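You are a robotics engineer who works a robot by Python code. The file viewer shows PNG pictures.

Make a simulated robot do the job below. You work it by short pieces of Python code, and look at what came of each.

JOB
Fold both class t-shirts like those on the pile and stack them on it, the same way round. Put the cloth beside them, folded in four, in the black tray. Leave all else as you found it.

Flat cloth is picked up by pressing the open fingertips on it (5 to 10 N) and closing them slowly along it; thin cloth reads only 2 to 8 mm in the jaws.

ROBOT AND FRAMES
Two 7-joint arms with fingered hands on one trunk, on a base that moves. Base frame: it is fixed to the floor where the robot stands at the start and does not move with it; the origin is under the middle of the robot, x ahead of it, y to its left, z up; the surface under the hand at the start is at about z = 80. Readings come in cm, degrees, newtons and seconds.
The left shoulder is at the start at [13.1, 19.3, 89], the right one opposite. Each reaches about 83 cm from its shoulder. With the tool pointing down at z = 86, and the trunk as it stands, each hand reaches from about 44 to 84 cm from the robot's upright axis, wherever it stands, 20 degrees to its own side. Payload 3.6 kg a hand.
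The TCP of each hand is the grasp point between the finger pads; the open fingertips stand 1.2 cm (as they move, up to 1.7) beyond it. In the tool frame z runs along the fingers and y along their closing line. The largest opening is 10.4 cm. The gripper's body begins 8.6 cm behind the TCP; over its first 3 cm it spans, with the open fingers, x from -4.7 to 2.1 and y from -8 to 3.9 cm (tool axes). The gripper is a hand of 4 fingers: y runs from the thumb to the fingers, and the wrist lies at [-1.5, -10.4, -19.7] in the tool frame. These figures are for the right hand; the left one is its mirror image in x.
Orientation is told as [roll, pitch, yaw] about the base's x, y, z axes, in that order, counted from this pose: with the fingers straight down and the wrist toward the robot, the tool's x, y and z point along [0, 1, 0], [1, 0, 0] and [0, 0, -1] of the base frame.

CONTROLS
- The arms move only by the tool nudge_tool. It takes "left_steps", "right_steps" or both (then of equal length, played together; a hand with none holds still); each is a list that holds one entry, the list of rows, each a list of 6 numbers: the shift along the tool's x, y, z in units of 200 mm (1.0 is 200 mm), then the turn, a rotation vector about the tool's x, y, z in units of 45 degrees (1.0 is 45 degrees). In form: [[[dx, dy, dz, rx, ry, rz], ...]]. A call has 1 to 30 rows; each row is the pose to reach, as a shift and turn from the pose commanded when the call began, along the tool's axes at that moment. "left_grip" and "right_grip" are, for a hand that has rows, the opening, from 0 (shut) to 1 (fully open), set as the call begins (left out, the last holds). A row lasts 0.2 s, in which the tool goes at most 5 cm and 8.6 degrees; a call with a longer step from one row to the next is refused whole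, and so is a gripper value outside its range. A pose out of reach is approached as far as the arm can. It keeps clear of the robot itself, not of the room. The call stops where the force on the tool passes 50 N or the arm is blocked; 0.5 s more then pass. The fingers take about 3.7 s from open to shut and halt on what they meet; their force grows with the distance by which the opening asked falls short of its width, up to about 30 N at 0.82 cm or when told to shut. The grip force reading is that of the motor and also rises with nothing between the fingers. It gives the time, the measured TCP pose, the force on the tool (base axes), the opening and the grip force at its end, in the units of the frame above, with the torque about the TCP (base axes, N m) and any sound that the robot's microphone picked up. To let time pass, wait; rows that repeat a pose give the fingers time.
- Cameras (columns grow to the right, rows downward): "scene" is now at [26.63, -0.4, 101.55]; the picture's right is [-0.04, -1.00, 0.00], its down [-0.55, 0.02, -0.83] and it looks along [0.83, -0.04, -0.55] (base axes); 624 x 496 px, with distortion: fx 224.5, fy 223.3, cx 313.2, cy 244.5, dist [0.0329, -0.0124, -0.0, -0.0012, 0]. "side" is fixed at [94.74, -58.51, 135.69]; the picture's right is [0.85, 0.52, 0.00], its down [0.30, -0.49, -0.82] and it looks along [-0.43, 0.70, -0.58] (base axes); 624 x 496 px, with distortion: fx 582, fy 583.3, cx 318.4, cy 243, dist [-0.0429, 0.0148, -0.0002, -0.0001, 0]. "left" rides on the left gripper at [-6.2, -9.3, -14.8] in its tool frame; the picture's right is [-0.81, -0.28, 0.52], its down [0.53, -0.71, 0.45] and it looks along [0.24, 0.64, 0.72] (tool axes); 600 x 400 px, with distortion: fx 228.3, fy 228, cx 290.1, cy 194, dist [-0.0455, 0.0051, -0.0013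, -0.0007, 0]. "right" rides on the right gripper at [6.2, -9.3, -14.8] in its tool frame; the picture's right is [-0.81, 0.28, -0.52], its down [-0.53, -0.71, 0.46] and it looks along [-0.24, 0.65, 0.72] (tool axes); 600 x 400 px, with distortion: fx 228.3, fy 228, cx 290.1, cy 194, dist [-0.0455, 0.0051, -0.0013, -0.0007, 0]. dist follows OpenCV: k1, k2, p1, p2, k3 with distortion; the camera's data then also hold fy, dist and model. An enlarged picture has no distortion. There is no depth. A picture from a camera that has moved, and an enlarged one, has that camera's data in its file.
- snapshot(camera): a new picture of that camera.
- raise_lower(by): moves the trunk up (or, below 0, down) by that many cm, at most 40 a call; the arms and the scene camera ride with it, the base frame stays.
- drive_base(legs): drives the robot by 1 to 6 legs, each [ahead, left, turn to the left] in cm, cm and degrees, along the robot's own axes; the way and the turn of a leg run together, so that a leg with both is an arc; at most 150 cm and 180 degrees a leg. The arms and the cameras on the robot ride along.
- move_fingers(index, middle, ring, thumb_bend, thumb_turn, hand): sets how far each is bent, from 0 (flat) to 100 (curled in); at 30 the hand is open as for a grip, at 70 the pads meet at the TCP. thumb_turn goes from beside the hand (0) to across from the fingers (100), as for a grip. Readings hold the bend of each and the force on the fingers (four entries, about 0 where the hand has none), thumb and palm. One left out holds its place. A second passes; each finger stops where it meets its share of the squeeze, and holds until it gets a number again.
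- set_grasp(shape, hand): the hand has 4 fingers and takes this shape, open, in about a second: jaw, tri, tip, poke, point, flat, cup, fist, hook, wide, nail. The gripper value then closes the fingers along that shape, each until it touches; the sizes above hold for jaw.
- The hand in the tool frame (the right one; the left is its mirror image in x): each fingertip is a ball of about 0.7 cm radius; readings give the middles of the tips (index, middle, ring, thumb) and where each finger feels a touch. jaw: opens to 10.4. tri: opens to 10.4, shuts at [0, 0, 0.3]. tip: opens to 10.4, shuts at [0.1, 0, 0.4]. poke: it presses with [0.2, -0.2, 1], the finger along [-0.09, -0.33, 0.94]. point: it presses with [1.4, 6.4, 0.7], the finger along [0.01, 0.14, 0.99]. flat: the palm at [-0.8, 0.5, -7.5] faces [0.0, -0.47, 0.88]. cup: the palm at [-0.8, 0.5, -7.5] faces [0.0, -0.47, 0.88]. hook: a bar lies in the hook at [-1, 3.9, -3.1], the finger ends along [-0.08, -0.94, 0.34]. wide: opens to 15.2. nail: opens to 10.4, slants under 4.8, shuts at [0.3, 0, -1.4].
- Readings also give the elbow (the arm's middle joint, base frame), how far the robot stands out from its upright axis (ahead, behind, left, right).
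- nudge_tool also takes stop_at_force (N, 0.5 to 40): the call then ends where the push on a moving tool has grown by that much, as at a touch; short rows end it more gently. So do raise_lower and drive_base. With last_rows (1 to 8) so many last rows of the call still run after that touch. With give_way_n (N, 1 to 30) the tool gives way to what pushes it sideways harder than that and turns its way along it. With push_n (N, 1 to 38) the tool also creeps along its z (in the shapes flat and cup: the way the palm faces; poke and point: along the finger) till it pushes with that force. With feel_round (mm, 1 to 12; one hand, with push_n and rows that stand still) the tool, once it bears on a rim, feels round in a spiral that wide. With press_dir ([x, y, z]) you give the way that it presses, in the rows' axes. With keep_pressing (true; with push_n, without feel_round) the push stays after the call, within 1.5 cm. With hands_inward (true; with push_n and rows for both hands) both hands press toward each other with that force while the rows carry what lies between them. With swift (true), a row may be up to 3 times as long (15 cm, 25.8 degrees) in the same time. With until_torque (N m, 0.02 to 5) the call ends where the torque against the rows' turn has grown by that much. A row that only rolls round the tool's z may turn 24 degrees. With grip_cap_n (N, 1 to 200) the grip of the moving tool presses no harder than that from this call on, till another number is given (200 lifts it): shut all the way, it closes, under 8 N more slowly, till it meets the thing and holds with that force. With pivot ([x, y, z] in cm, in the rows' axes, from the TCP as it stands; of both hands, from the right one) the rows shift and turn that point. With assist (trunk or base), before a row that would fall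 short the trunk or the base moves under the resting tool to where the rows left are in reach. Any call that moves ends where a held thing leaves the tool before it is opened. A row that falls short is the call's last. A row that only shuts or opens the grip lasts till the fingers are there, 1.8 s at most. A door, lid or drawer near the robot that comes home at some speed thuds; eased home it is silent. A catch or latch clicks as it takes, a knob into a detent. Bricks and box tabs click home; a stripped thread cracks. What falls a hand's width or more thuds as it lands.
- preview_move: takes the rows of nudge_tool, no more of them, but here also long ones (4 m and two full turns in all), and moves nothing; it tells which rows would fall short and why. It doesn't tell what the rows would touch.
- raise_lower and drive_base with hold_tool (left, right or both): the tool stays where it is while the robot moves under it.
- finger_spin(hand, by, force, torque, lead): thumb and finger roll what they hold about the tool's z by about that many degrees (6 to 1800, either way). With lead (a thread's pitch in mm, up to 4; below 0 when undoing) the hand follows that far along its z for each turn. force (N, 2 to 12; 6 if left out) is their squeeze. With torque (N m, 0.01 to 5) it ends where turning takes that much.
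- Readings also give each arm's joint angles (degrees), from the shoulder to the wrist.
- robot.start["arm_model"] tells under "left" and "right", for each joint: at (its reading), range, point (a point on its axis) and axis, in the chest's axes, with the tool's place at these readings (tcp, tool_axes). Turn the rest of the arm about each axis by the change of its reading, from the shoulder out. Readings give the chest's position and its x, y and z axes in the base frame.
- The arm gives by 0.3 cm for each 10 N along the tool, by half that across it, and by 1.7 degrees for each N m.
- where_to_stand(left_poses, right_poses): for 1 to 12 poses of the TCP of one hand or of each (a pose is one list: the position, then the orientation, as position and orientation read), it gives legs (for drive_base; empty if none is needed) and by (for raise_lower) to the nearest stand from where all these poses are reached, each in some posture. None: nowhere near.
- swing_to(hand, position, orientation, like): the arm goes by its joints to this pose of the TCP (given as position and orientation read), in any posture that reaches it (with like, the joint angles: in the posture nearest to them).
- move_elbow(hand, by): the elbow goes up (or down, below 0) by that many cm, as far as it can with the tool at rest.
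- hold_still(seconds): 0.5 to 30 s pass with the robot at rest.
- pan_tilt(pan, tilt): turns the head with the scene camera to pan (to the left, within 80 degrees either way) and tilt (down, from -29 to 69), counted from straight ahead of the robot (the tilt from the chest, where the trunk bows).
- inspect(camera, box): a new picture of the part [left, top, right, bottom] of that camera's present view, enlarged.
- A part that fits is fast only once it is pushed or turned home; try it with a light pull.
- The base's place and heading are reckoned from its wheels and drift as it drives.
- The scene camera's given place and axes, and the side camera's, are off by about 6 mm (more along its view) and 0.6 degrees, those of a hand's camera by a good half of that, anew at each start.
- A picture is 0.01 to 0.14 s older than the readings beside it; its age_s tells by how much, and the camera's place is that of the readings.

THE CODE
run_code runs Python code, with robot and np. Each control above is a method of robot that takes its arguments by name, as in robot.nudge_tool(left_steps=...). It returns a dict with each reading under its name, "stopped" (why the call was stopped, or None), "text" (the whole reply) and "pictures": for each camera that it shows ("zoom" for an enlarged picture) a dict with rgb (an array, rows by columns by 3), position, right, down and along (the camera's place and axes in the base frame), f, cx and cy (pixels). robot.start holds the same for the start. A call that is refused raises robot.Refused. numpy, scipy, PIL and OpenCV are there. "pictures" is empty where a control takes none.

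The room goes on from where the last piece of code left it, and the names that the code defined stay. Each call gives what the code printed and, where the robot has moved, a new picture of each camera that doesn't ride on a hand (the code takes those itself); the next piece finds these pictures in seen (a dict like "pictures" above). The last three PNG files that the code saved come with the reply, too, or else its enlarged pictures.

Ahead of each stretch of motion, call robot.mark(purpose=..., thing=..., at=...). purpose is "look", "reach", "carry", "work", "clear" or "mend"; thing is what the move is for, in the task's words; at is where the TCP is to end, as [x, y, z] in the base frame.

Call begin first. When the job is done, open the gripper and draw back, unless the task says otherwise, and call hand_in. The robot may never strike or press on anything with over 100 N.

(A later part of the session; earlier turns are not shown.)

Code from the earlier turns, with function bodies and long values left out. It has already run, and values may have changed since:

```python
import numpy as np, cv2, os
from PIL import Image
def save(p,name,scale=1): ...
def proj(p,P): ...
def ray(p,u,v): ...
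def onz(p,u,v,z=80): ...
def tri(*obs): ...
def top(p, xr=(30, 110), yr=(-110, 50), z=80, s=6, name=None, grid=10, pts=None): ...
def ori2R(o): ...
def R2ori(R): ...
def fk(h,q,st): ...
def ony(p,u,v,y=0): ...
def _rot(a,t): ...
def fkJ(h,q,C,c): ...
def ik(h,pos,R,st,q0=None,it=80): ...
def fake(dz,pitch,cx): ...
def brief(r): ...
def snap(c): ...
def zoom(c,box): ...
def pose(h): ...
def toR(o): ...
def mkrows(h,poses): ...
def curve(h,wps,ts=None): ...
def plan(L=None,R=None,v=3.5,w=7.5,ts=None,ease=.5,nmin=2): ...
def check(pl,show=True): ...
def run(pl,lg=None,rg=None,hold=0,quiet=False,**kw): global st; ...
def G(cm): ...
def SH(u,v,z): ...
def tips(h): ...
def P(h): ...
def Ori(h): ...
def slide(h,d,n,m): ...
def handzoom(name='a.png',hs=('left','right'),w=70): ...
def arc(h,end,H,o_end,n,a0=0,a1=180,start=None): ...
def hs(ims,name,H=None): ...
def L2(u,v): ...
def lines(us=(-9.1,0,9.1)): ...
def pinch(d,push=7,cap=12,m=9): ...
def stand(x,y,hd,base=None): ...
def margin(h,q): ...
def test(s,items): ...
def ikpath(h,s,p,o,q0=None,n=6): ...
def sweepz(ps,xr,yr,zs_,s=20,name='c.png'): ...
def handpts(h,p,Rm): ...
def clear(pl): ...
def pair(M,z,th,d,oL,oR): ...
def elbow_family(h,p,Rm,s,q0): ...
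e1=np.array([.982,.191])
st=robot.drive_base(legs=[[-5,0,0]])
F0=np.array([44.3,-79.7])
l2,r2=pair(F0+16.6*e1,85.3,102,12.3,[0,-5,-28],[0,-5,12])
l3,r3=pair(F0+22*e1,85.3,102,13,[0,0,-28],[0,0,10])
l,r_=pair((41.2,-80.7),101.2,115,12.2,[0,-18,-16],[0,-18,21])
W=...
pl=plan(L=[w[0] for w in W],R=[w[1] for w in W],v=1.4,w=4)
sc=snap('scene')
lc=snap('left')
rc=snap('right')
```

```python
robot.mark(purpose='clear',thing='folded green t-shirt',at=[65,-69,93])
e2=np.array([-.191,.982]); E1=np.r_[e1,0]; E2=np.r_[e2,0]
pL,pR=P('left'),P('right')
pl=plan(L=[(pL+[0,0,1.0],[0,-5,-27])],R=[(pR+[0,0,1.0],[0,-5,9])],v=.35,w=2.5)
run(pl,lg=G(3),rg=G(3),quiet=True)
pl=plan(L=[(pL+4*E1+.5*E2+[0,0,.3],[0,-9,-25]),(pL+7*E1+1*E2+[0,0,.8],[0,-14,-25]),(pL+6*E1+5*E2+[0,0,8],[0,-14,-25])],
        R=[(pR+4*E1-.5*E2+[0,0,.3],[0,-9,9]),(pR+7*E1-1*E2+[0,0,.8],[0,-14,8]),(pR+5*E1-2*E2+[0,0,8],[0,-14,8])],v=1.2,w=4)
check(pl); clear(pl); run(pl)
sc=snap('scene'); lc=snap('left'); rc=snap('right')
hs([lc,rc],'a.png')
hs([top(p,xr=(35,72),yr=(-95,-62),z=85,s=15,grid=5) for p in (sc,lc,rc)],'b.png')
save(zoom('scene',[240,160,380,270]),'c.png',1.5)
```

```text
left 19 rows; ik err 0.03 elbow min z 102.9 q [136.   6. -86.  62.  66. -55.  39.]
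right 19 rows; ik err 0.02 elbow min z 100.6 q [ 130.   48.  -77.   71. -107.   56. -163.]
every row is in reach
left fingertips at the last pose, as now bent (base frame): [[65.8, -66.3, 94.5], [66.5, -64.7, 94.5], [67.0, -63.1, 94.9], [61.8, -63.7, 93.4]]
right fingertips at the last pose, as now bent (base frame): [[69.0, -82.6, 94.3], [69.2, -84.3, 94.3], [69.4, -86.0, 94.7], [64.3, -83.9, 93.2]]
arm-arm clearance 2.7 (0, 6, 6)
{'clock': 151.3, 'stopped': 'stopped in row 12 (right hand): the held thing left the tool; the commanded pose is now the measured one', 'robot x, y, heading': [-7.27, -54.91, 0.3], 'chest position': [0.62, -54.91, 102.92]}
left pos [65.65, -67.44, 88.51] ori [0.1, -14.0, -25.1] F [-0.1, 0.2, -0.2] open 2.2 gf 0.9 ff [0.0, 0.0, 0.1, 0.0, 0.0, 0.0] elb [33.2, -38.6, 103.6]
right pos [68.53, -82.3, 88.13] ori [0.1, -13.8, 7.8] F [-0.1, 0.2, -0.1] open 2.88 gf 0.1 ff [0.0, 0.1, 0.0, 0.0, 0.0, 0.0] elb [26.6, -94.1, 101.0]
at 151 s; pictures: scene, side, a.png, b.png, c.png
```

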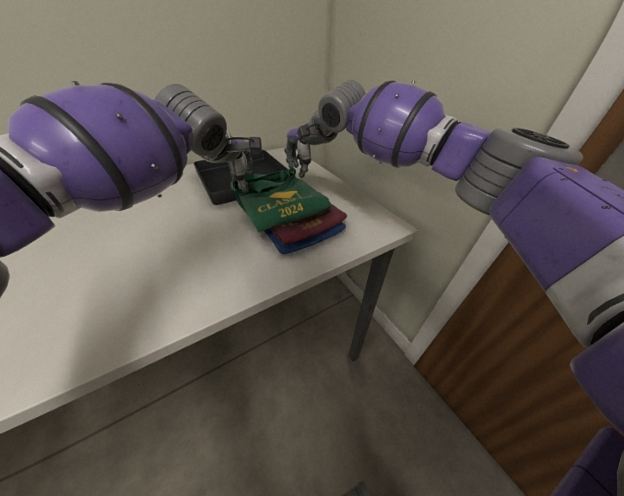

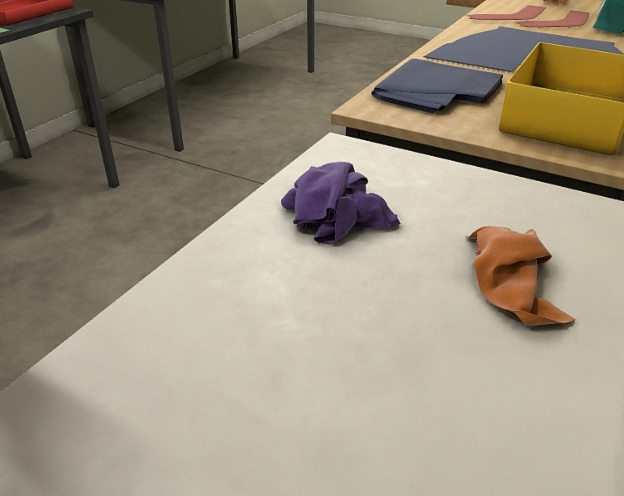

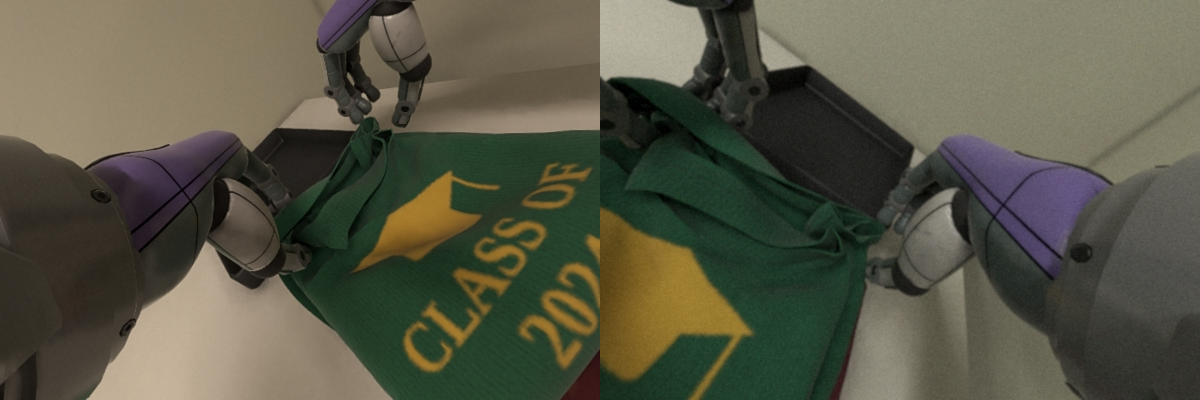

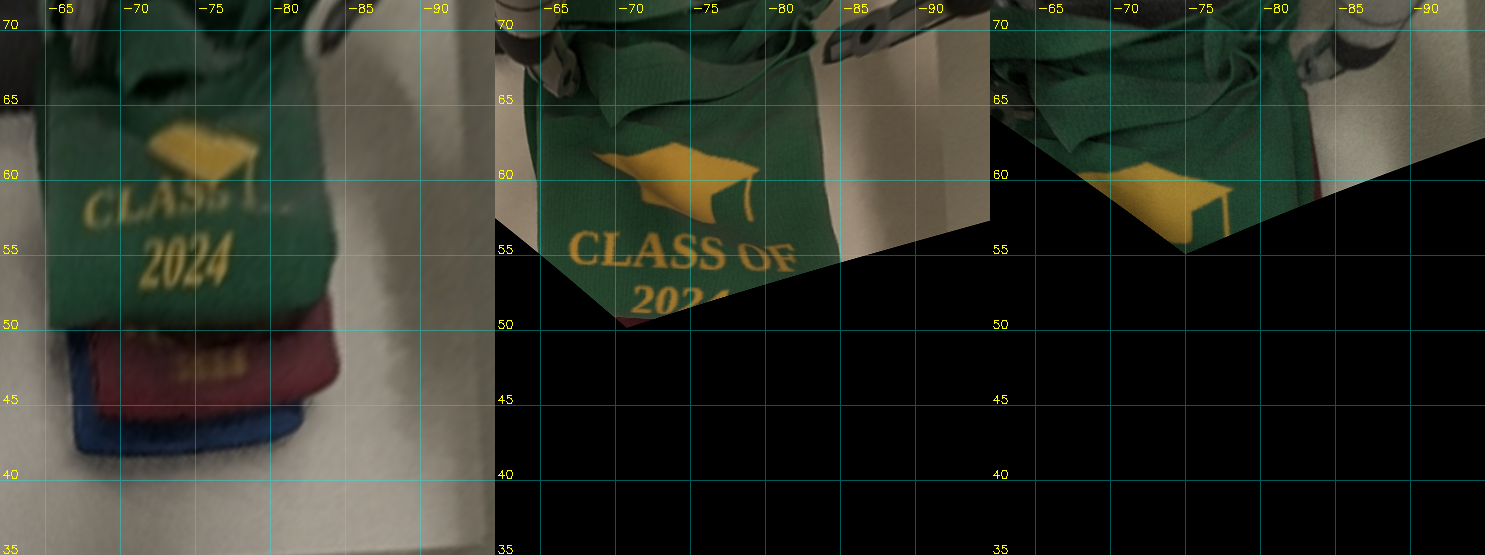

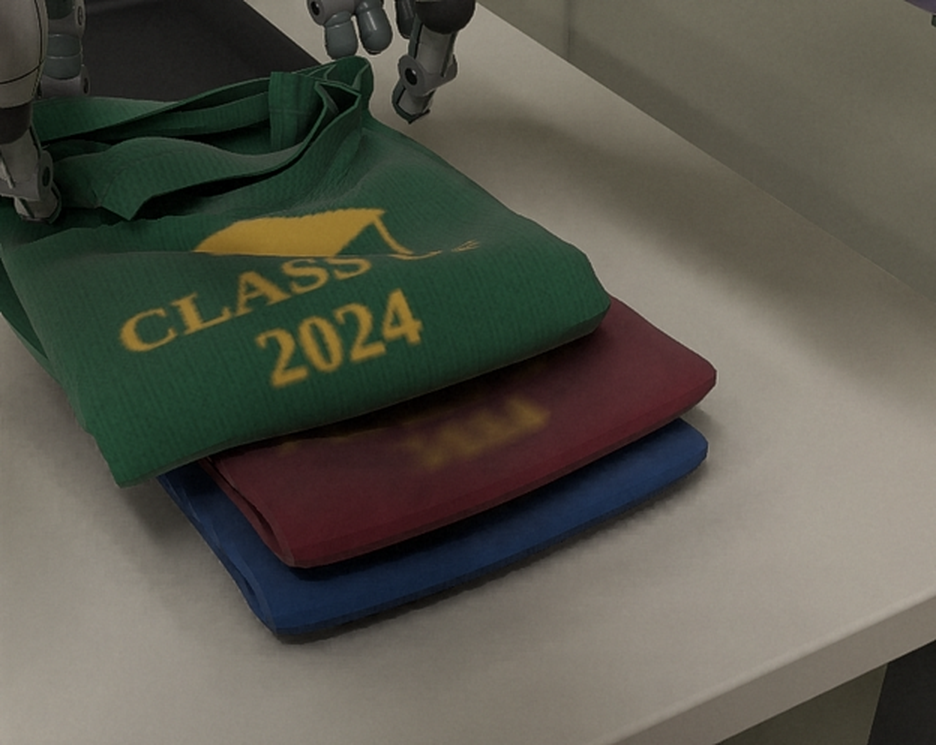

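```python
print(st['text'])
print(tips('left').round(1),tips('right').round(1))
zc=zoom('scene',[215,150,345,255]); save(zc,'c.png',1.7)
handzoom('a.png',w=110)
hs([top(sc,xr=(35,80),yr=(-95,-58),z=z,s=14,grid=5) for z in (80,82.8)],'b.png')
```

```text
clock: 151.3
left_position: [65.65, -67.44, 88.51]
left_orientation: [0.1, -14.0, -25.1]
left_ft_force: [-0.1, 0.2, -0.2]
left_moment: [-0.05, 0.02, -0.05]
left_opening: 2.2
left_grasp_force: 0.9
left_shape: jaw
left_bend: [61.0, 62.0, 66.0, 62.0, 100.0]
left_finger forces: [0.0, 0.0, 0.1, 0.0, 0.0, 0.0]
left_fingertips: [[-0.61, 1.94, 0.35], [1.19, 1.73, 0.39], [2.75, 1.24, -0.03], [-0.02, -1.85, 0.37]]
left_joint angles: [130.5, -0.6, -89.2, 52.9, 63.5, -49.1, 38.3]
left_elbow: [33.2, -38.6, 103.6]
right_position: [68.53, -82.3, 88.13]
right_orientation: [0.1, -13.8, 7.8]
right_ft_force: [-0.1, 0.2, -0.1]
right_moment: [0.0, -0.01, -0.01]
right_opening: 2.88
right_grasp_force: 0.1
right_shape: jaw
right_bend: [59.0, 60.0, 61.0, 58.0, 100.0]
right_finger forces: [0.0, 0.1, 0.0, 0.0, 0.0, 0.0]
right_fingertips: [[0.63, 2.27, 0.39], [-1.1, 2.06, 0.22], [-2.68, 1.92, 0.04], [-0.05, -2.2, 0.27]]
right_joint angles: [123.8, 45.4, -77.9, 68.0, -110.8, 49.3, -160.6]
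right_elbow: [26.6, -94.1, 101.0]
left joints allow a turn about the tool's z of: [30.0, -50.0]
right joints allow a turn about the tool's z of: [90.0, 0.0]
trunk travel left (down, up): [-24.5, 29.2]
robot x, y, heading: [-7.27, -54.91, 0.3]
stands out: [81.0, 29.0, 26.0, 46.0]
chest position: [0.62, -54.91, 102.92]
chest axes: [[0.7982, 0.0084, -0.6023], [-0.0105, 0.9999, 0.0], [0.6023, 0.0063, 0.7983]]
head pan, tilt: [-27.9, 42.0]
stopped in row 12 (right hand): the held thing left the tool; the commanded pose is now the measured one
[[ 67.2 -68.8  88.6]
 [ 67.8 -67.1  88.6]
 [ 67.9 -65.5  88.8]
 [ 64.1 -66.7  87.7]] [[ 70.7 -81.4  88.3]
 [ 70.7 -83.1  88.4]
 [ 70.8 -84.7  88.5]
 [ 66.5 -82.6  87.3]]
at 151 s; pictures: c.png, a.png, b.png
```

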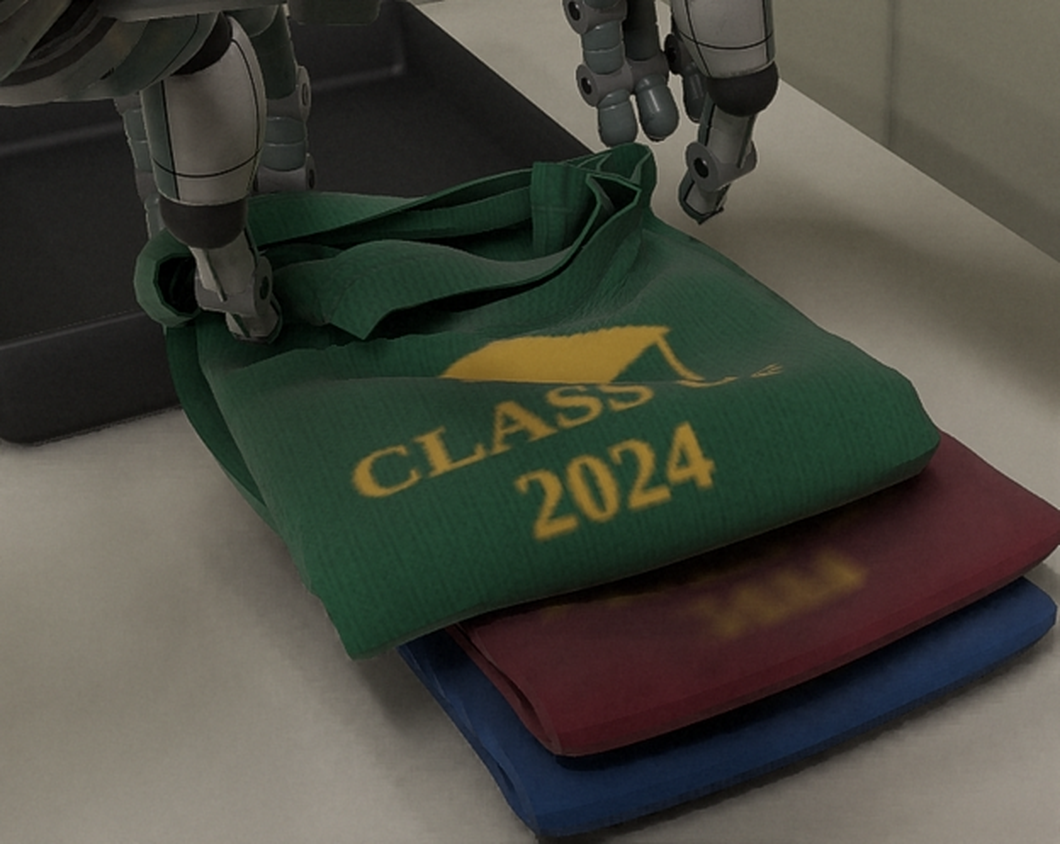

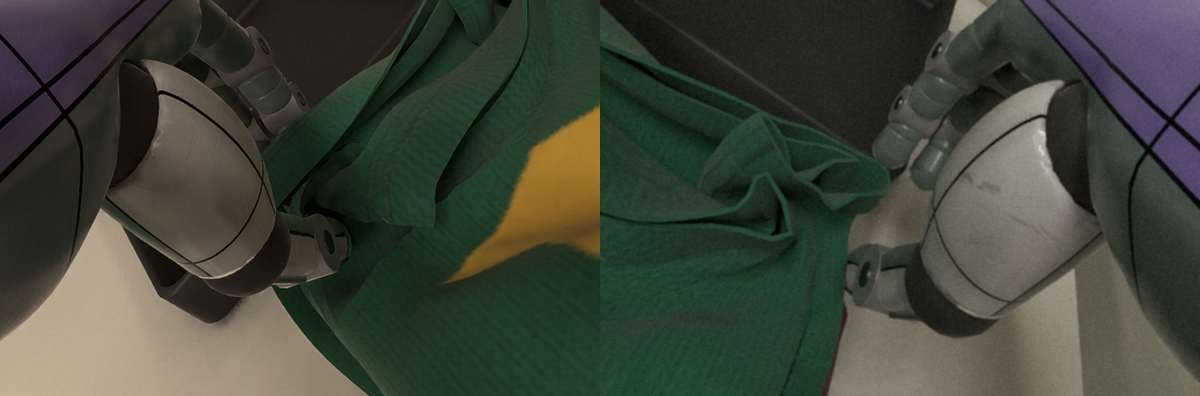

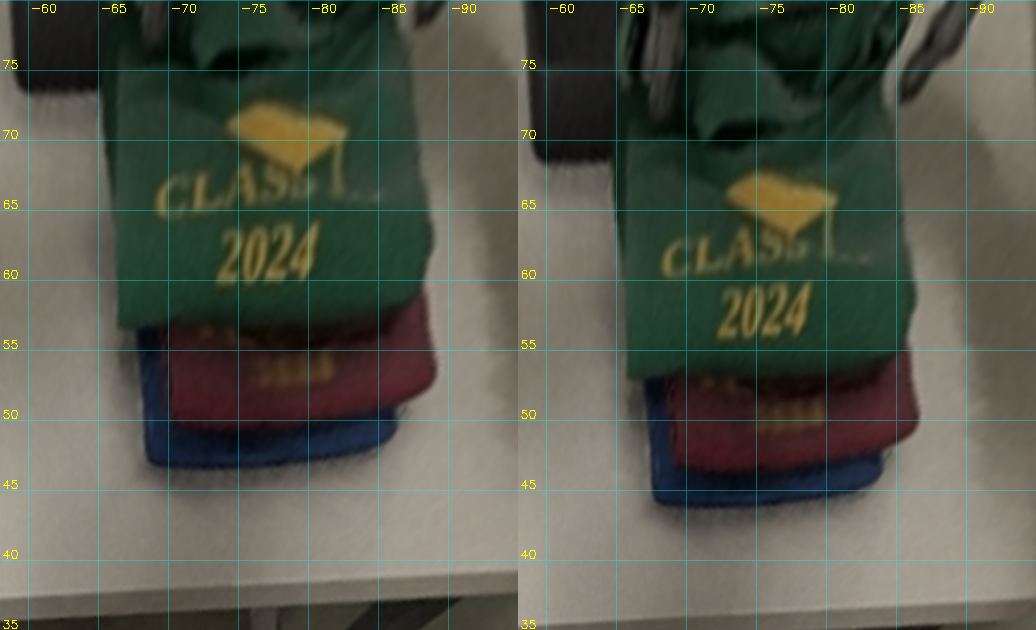

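```python
robot.mark(purpose='mend',thing='green t-shirt and the pile',at=[51.5,-78,92])
pl=plan(R=[([65,-84,93],[0,-14,10]),([56,-81.5,94],[0,-14,14]),([51.3,-78.5,92],[0,-13,14])],v=2)
check(pl); clear(pl); run(pl,rg=G(5))
sc=snap('scene'); rc=snap('right')
save(rc,'a.png',1.5)
Image.fromarray(np.vstack([np.hstack([top(p,xr=(42,66),yr=(-92,-62),z=z,s=13,grid=5) for z in (83,84.5,86,87.5)]) for p in (sc,rc)])).save('b.png')
```

```text
right 15 rows; ik err 0.04 elbow min z 101.3 q [ 127.   69.  -76.  116. -113.   61. -142.]
every row is in reach
right fingertips at the last pose, as now bent (base frame): [[53.3, -77.4, 92.1], [53.6, -79.1, 92.2], [53.9, -80.6, 92.5], [49.2, -79.0, 91.2]]
arm-arm clearance 6.3 (14, 6, 2)
{'clock': 154.8, 'stopped': None, 'robot x, y, heading': [-7.27, -54.91, 0.3], 'chest position': [0.63, -54.91, 102.92]}
left pos [65.65, -67.45, 88.48] ori [0.1, -13.9, -25.1] F [-0.1, 0.3, -0.3] open 2.2 gf 0.7 ff [0.0, 0.0, 0.1, 0.1, 0.0, 0.0] elb [33.2, -38.6, 103.6]
right pos [51.29, -78.5, 91.97] ori [0.0, -13.4, 13.8] F [-0.2, 0.0, 0.2] open 4.97 gf 0.0 ff [0.0, 0.0, 0.1, 0.1, 0.1, 0.0] elb [16.4, -102.2, 101.9]
at 155 s; pictures: scene, side, a.png, b.png
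```

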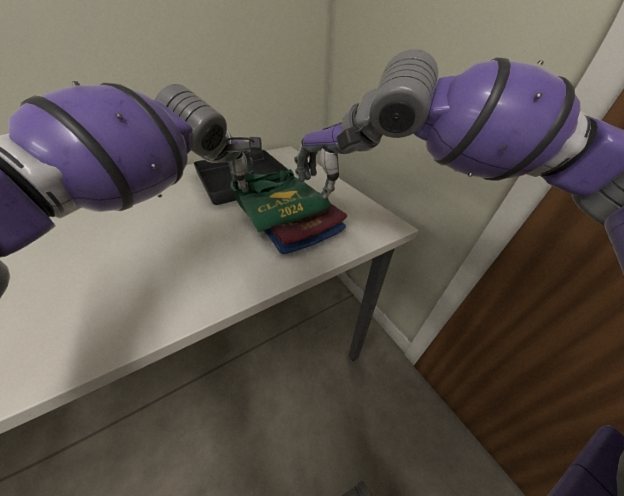

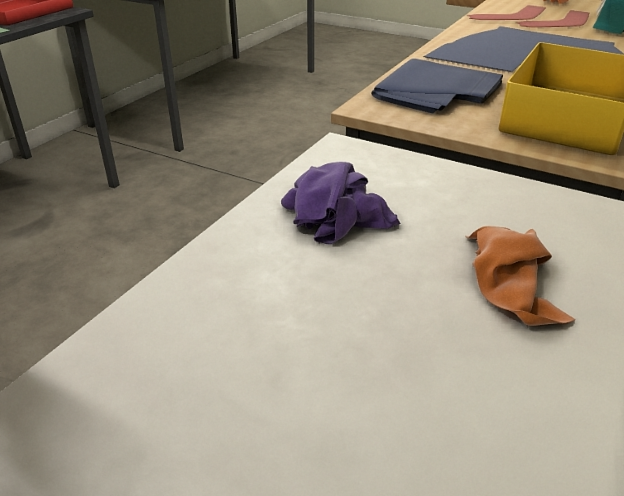

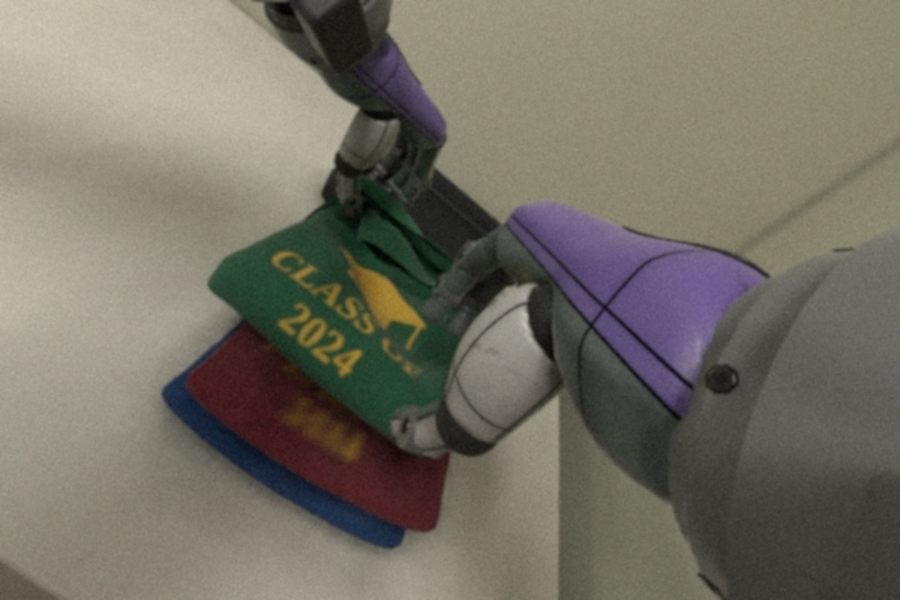

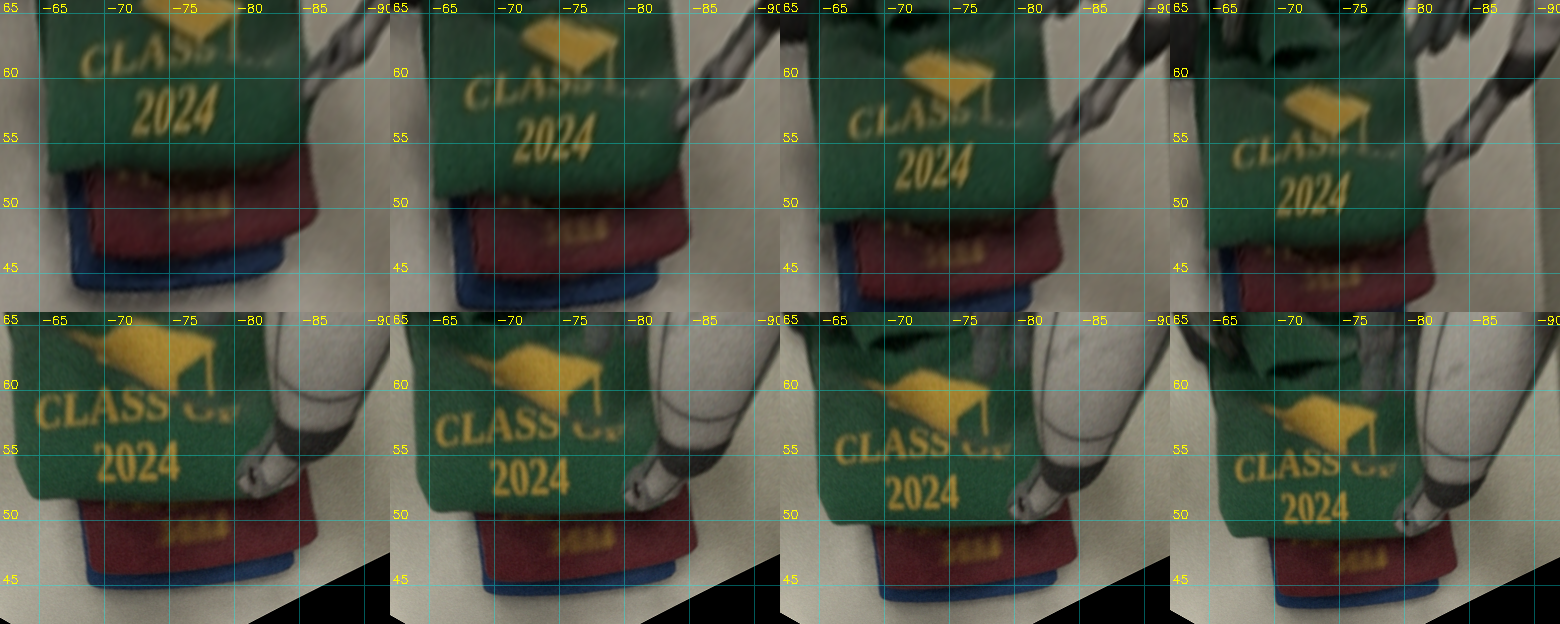

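```python
robot.mark(purpose='mend',thing='the pile',at=[49.3,-78.2,85.5])
pL=P('left')
pl=plan(L=[(pL,[0,-14,-28]),(pL,[0,-14,-30])],R=[([52,-76.6,89],[0,-12,12]),([51.9,-76.3,86.0],[0,-12,12])],v=1.0,ts=[.5,1])
check(pl); clear(pl); run(pl,lg=0,grip_cap_n=12)
run({'right':[pose('right')]*5},push_n=7)
print(tips('right').round(1))
d=np.array([-2.8,-2.1,0])
run(plan(L=[(P('left')+d,None)],R=[(P('right')+d,None)],v=.6))
sc=snap('scene'); rc=snap('right')
hs([top(p,xr=(38,66),yr=(-92,-62),z=83,s=15,grid=5) for p in (sc,rc)],'b.png')
save(zoom('scene',[230,150,370,270]),'c.png',1.5)
```

```text
left 9 rows; ik err 0.01 elbow min z 103.3 q [130.   0. -88.  52.  68. -47.  30.]
right 9 rows; ik err 0.01 elbow min z 100.1 q [ 119.   66.  -77.  117. -125.   59. -133.]
every row is in reach
left fingertips at the last pose, as now bent (base frame): [[67.0, -68.9, 88.7], [67.7, -67.4, 88.5], [68.1, -65.6, 88.8], [64.1, -66.6, 87.8]]
right fingertips at the last pose, as now bent (base frame): [[54.9, -75.0, 86.3], [55.2, -76.7, 86.4], [55.6, -78.3, 86.7], [48.8, -77.0, 85.1]]
arm-arm clearance 5.0 (3, 6, 2)
{'clock': 157.1, 'stopped': None, 'robot x, y, heading': [-7.27, -54.91, 0.3], 'chest position': [0.6, -54.91, 103.0]}
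left pos [65.61, -67.47, 88.47] ori [-0.3, -13.9, -29.9] F [0.4, 0.2, -0.4] open 1.45 gf 12.1 ff [0.0, 0.0, 0.0, 0.0, 0.0, 0.0] elb [33.2, -38.1, 103.2]
right pos [51.84, -76.28, 86.09] ori [0.1, -11.9, 12.2] F [0.0, 0.0, 1.2] open 4.97 gf 0.0 ff [0.0, 0.1, 0.0, 0.1, 1.2, 0.0] elb [18.0, -101.3, 100.4]
{'clock': 158.2, 'stopped': None, 'robot x, y, heading': [-7.27, -54.91, 0.3], 'chest position': [0.57, -54.9, 103.0]}
left pos [65.58, -67.48, 88.5] ori [-0.2, -13.9, -29.9] F [0.4, 0.3, -0.4] open 1.45 gf 12.1 ff [0.0, 0.0, 0.1, 0.1, 0.0, 0.0] elb [33.2, -38.1, 103.2]
right pos [51.95, -76.26, 85.78] ori [0.1, -11.7, 12.2] F [-0.9, -0.5, 4.7] open 5.06 gf 0.0 ff [0.1, 0.0, 0.0, 0.0, 4.4, 0.0] elb [18.1, -101.2, 100.3]
[[ 54.9 -75.   86. ]
 [ 55.3 -76.7  86.2]
 [ 55.6 -78.2  86.4]
 [ 48.8 -76.9  84.8]]
{'clock': 160.3, 'stopped': None, 'robot x, y, heading': [-7.27, -54.91, 0.3], 'chest position': [0.61, -54.9, 102.99]}
left pos [62.86, -69.52, 88.51] ori [-0.2, -13.9, -29.9] F [0.5, 0.7, -0.2] open 1.45 gf 11.4 ff [0.0, 0.0, 0.0, 0.1, 0.0, 0.0] elb [33.2, -37.8, 103.5]
right pos [49.18, -78.37, 85.56] ori [0.1, -12.0, 12.3] F [0.8, 0.9, 1.9] open 5.02 gf 0.0 ff [0.0, 0.0, 0.1, 0.0, 0.0, 0.0] elb [14.7, -102.9, 100.5]
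at 161 s; pictures: scene, side, b.png, c.png
```

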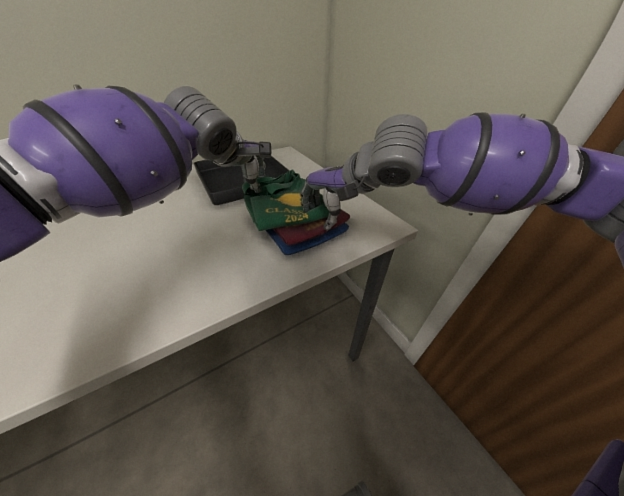

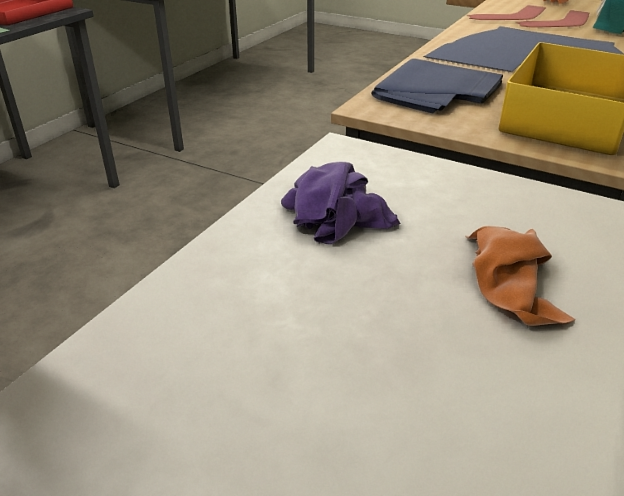

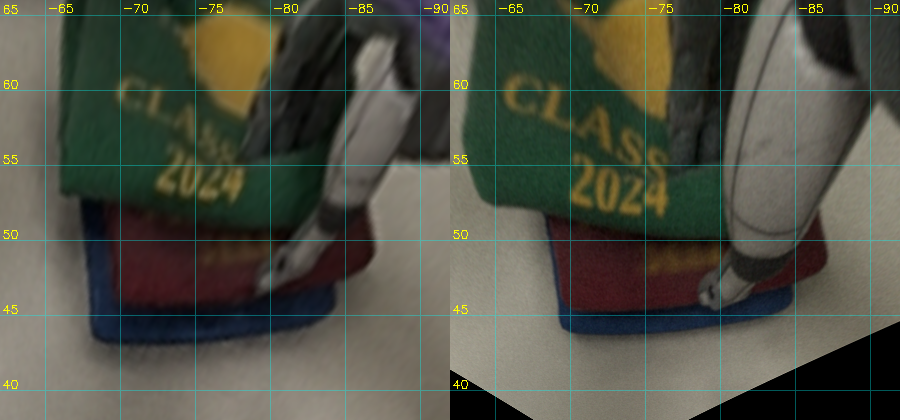

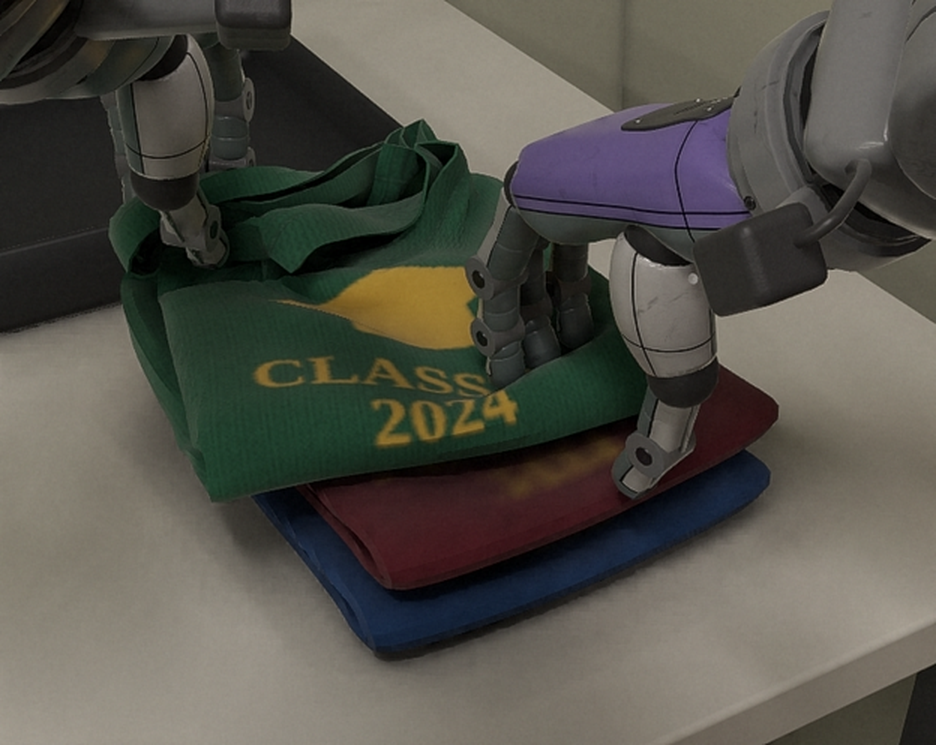

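```python
robot.mark(purpose='mend',thing='green t-shirt',at=[51,-68,91])
pL=P('left')
run(plan(L=[(pL+[0,0,-.5],[0,-8,-30])],v=.4,w=1.2),lg=G(6.5),hold=3,quiet=True)
pl=plan(L=[(pL+[0.3,1,5.5],[0,-8,-32]),([56,-66.5,94.5],[0,-12,-34]),([51,-67.5,91.5],[0,-14,-30])],v=1.6)
check(pl); clear(pl); run(pl)
sc=snap('scene'); rc=snap('right'); lc=snap('left')
hs([top(p,xr=(38,74),yr=(-92,-58),z=86,s=14,grid=5) for p in (sc,lc,rc)],'b.png')
save(zoom('scene',[225,150,365,270]),'c.png',1.5); hs([lc,rc],'a.png')
```

```text
left 20 rows; ik err 0.04 elbow min z 104.1 q [135.  14. -87.  98.  54. -65.  62.]
every row is in reach
left fingertips at the last pose, as now bent (base frame): [[54.0, -69.9, 92.1], [55.0, -68.5, 92.1], [55.7, -67.0, 92.5], [47.7, -65.6, 90.2]]
arm-arm clearance 5.2 (19, 6, 6)
{'clock': 167.5, 'stopped': None, 'robot x, y, heading': [-7.27, -54.91, 0.3], 'chest position': [0.67, -54.91, 102.74]}
left pos [50.95, -67.49, 91.48] ori [0.0, -14.0, -30.1] F [0.2, 0.4, -0.2] open 6.49 gf 0.1 ff [0.0, 0.0, 0.0, 0.1, 0.0, 0.0] elb [32.6, -30.5, 106.3]
right pos [49.17, -78.38, 85.62] ori [0.1, -12.0, 12.2] F [-0.2, -0.1, 1.7] open 4.91 gf 0.0 ff [0.1, 0.0, 0.1, 0.0, 0.0, 0.1] elb [14.8, -102.9, 100.3]
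at 167 s; pictures: scene, side, b.png, c.png, a.png
```

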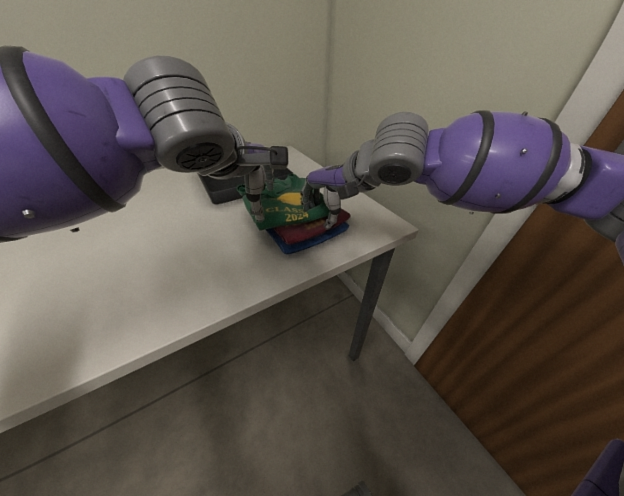

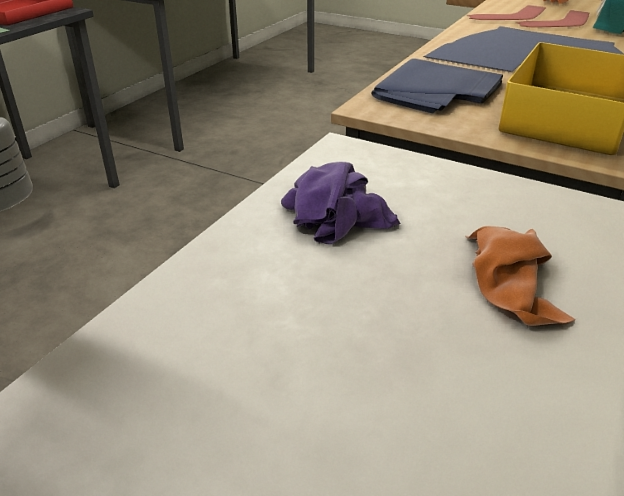

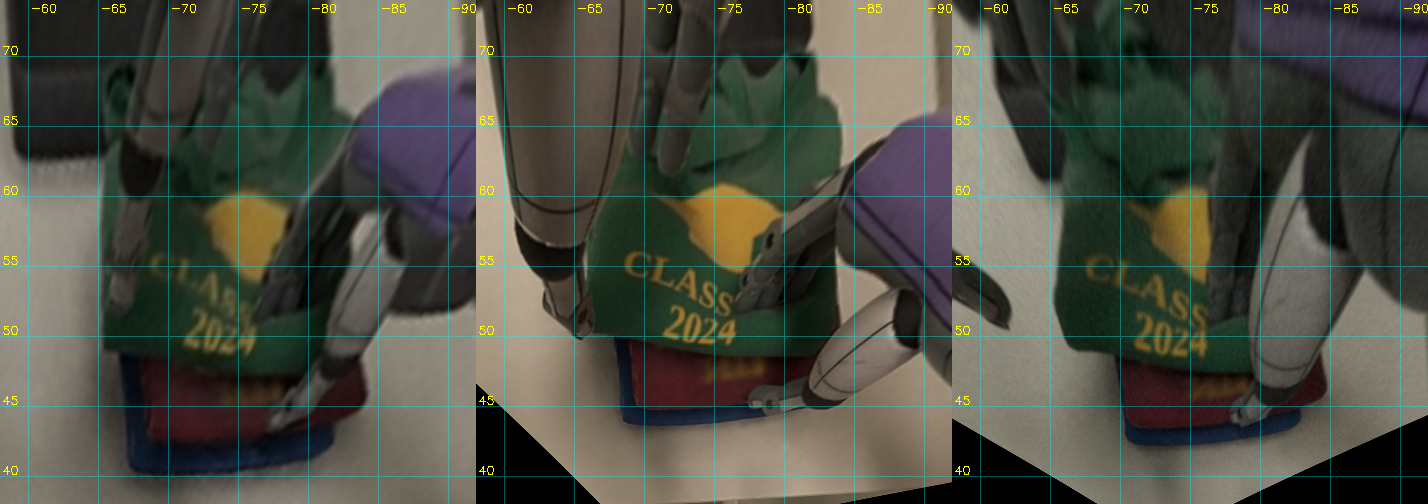

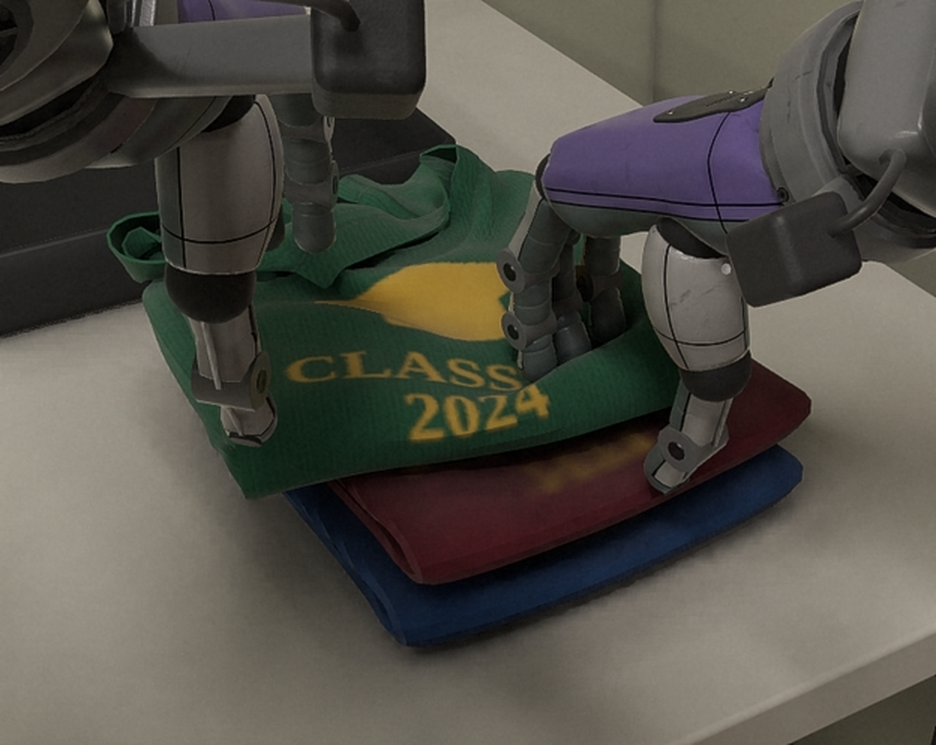

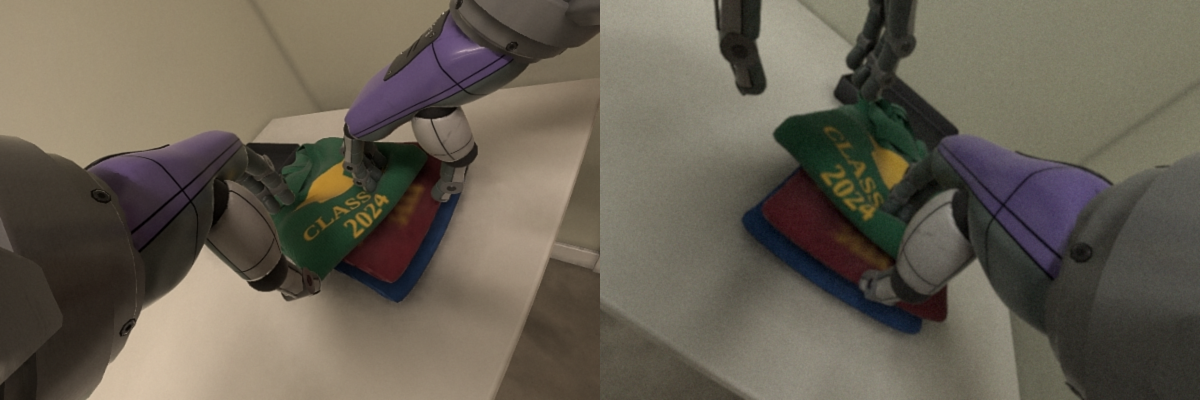

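```python
robot.mark(purpose='mend',thing='green t-shirt',at=[46.6,-72.4,86.5])
pl=plan(L=[([51.0,-68.3,89],[0,-12,-28]),([51.0,-68.4,86.0],[0,-10,-28])],v=1.0)
clear(pl); run(pl,lg=G(5),quiet=True)
pl={'left':[pose('left')]*9,'right':[(p+[0,0,.35*min(1,(i+1)/3)],R_) for i,(p,R_) in enumerate(slide('right',1.0,5,9))]}
run(pl,lg=G(.8),rg=G(.8),grip_cap_n=8)
print(st['left_fingertips'],st['right_fingertips'])
pL,pR=P('left'),P('right')
pl=plan(L=[(pL+[-.5,-.4,1],None),(pL+[-4.4,-3.9,1],[0,-10,-22])],R=[(pR+[-.1,-.4,1],None),(pR+[-1.6,-4.0,1],[0,-12,20])],v=.7,ts=[.25,1])
check(pl); clear(pl); run(pl)
sc=snap('scene'); rc=snap('right'); lc=snap('left')
hs([top(p,xr=(38,74),yr=(-92,-58),z=85,s=14,grid=5) for p in (sc,lc,rc)],'b.png')
save(zoom('scene',[235,150,375,270]),'c.png',1.5); hs([lc,rc],'a.png')
```

```text
arm-arm clearance 2.0 (6, 6, 6)
{'clock': 171.2, 'stopped': None, 'robot x, y, heading': [-7.27, -54.91, 0.3], 'chest position': [0.59, -54.9, 102.99]}
left pos [51.02, -68.4, 86.1] ori [-0.1, -10.4, -28.1] F [1.1, -0.9, 2.4] open 1.03 gf 8.3 ff [0.1, 0.1, 0.1, 0.0, 0.1, 0.1] elb [33.1, -32.3, 104.0]
right pos [50.15, -78.13, 85.97] ori [0.1, -12.0, 12.3] F [0.2, 1.2, 2.6] open 0.99 gf 7.2 ff [0.0, 0.0, 0.1, 0.0, 0.1, 0.0] elb [15.6, -102.5, 100.5]
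[[-0.65, 0.99, 0.27], [1.2, 1.04, 0.36], [2.81, 0.6, -0.04], [0.01, -0.8, 0.12]] [[0.62, 0.91, 0.36], [-1.12, 1.1, 0.33], [-2.73, 0.71, 0.13], [0.09, -0.86, 0.23]]
left 14 rows; ik err 0.01 elbow min z 104.1 q [133.   2. -91.  96.  50. -75.  78.]
right 14 rows; ik err 0.02 elbow min z 100.6 q [ 119.   79.  -77.  117. -107.   50. -155.]
every row is in reach
left fingertips at the last pose, as now bent (base frame): [[47.4, -73.2, 86.9], [48.0, -71.7, 86.9], [48.3, -69.9, 87.1], [45.9, -72.0, 86.8]]
right fingertips at the last pose, as now bent (base frame): [[49.3, -81.2, 86.8], [50.0, -82.8, 86.8], [50.3, -84.5, 87.0], [47.7, -82.4, 86.5]]
arm-arm clearance 1.6 (3, 6, 6)
{'clock': 174.5, 'stopped': None, 'robot x, y, heading': [-7.27, -54.91, 0.3], 'chest position': [0.63, -54.91, 102.94]}
left pos [46.71, -72.31, 86.98] ori [0.4, -9.5, -22.1] F [0.7, -0.1, 0.3] open 0.35 gf 0.8 ff [0.0, 0.1, 0.0, 0.0, 0.0, 0.0] elb [33.1, -37.0, 105.2]
right pos [48.58, -82.1, 86.93] ori [0.0, -11.6, 19.9] F [-0.1, 1.1, 0.0] open 0.53 gf 0.7 ff [0.1, 0.0, 0.0, 0.0, 0.0, 0.0] elb [11.6, -104.1, 101.1]
at 174 s; pictures: scene, side, b.png, c.png, a.png
```

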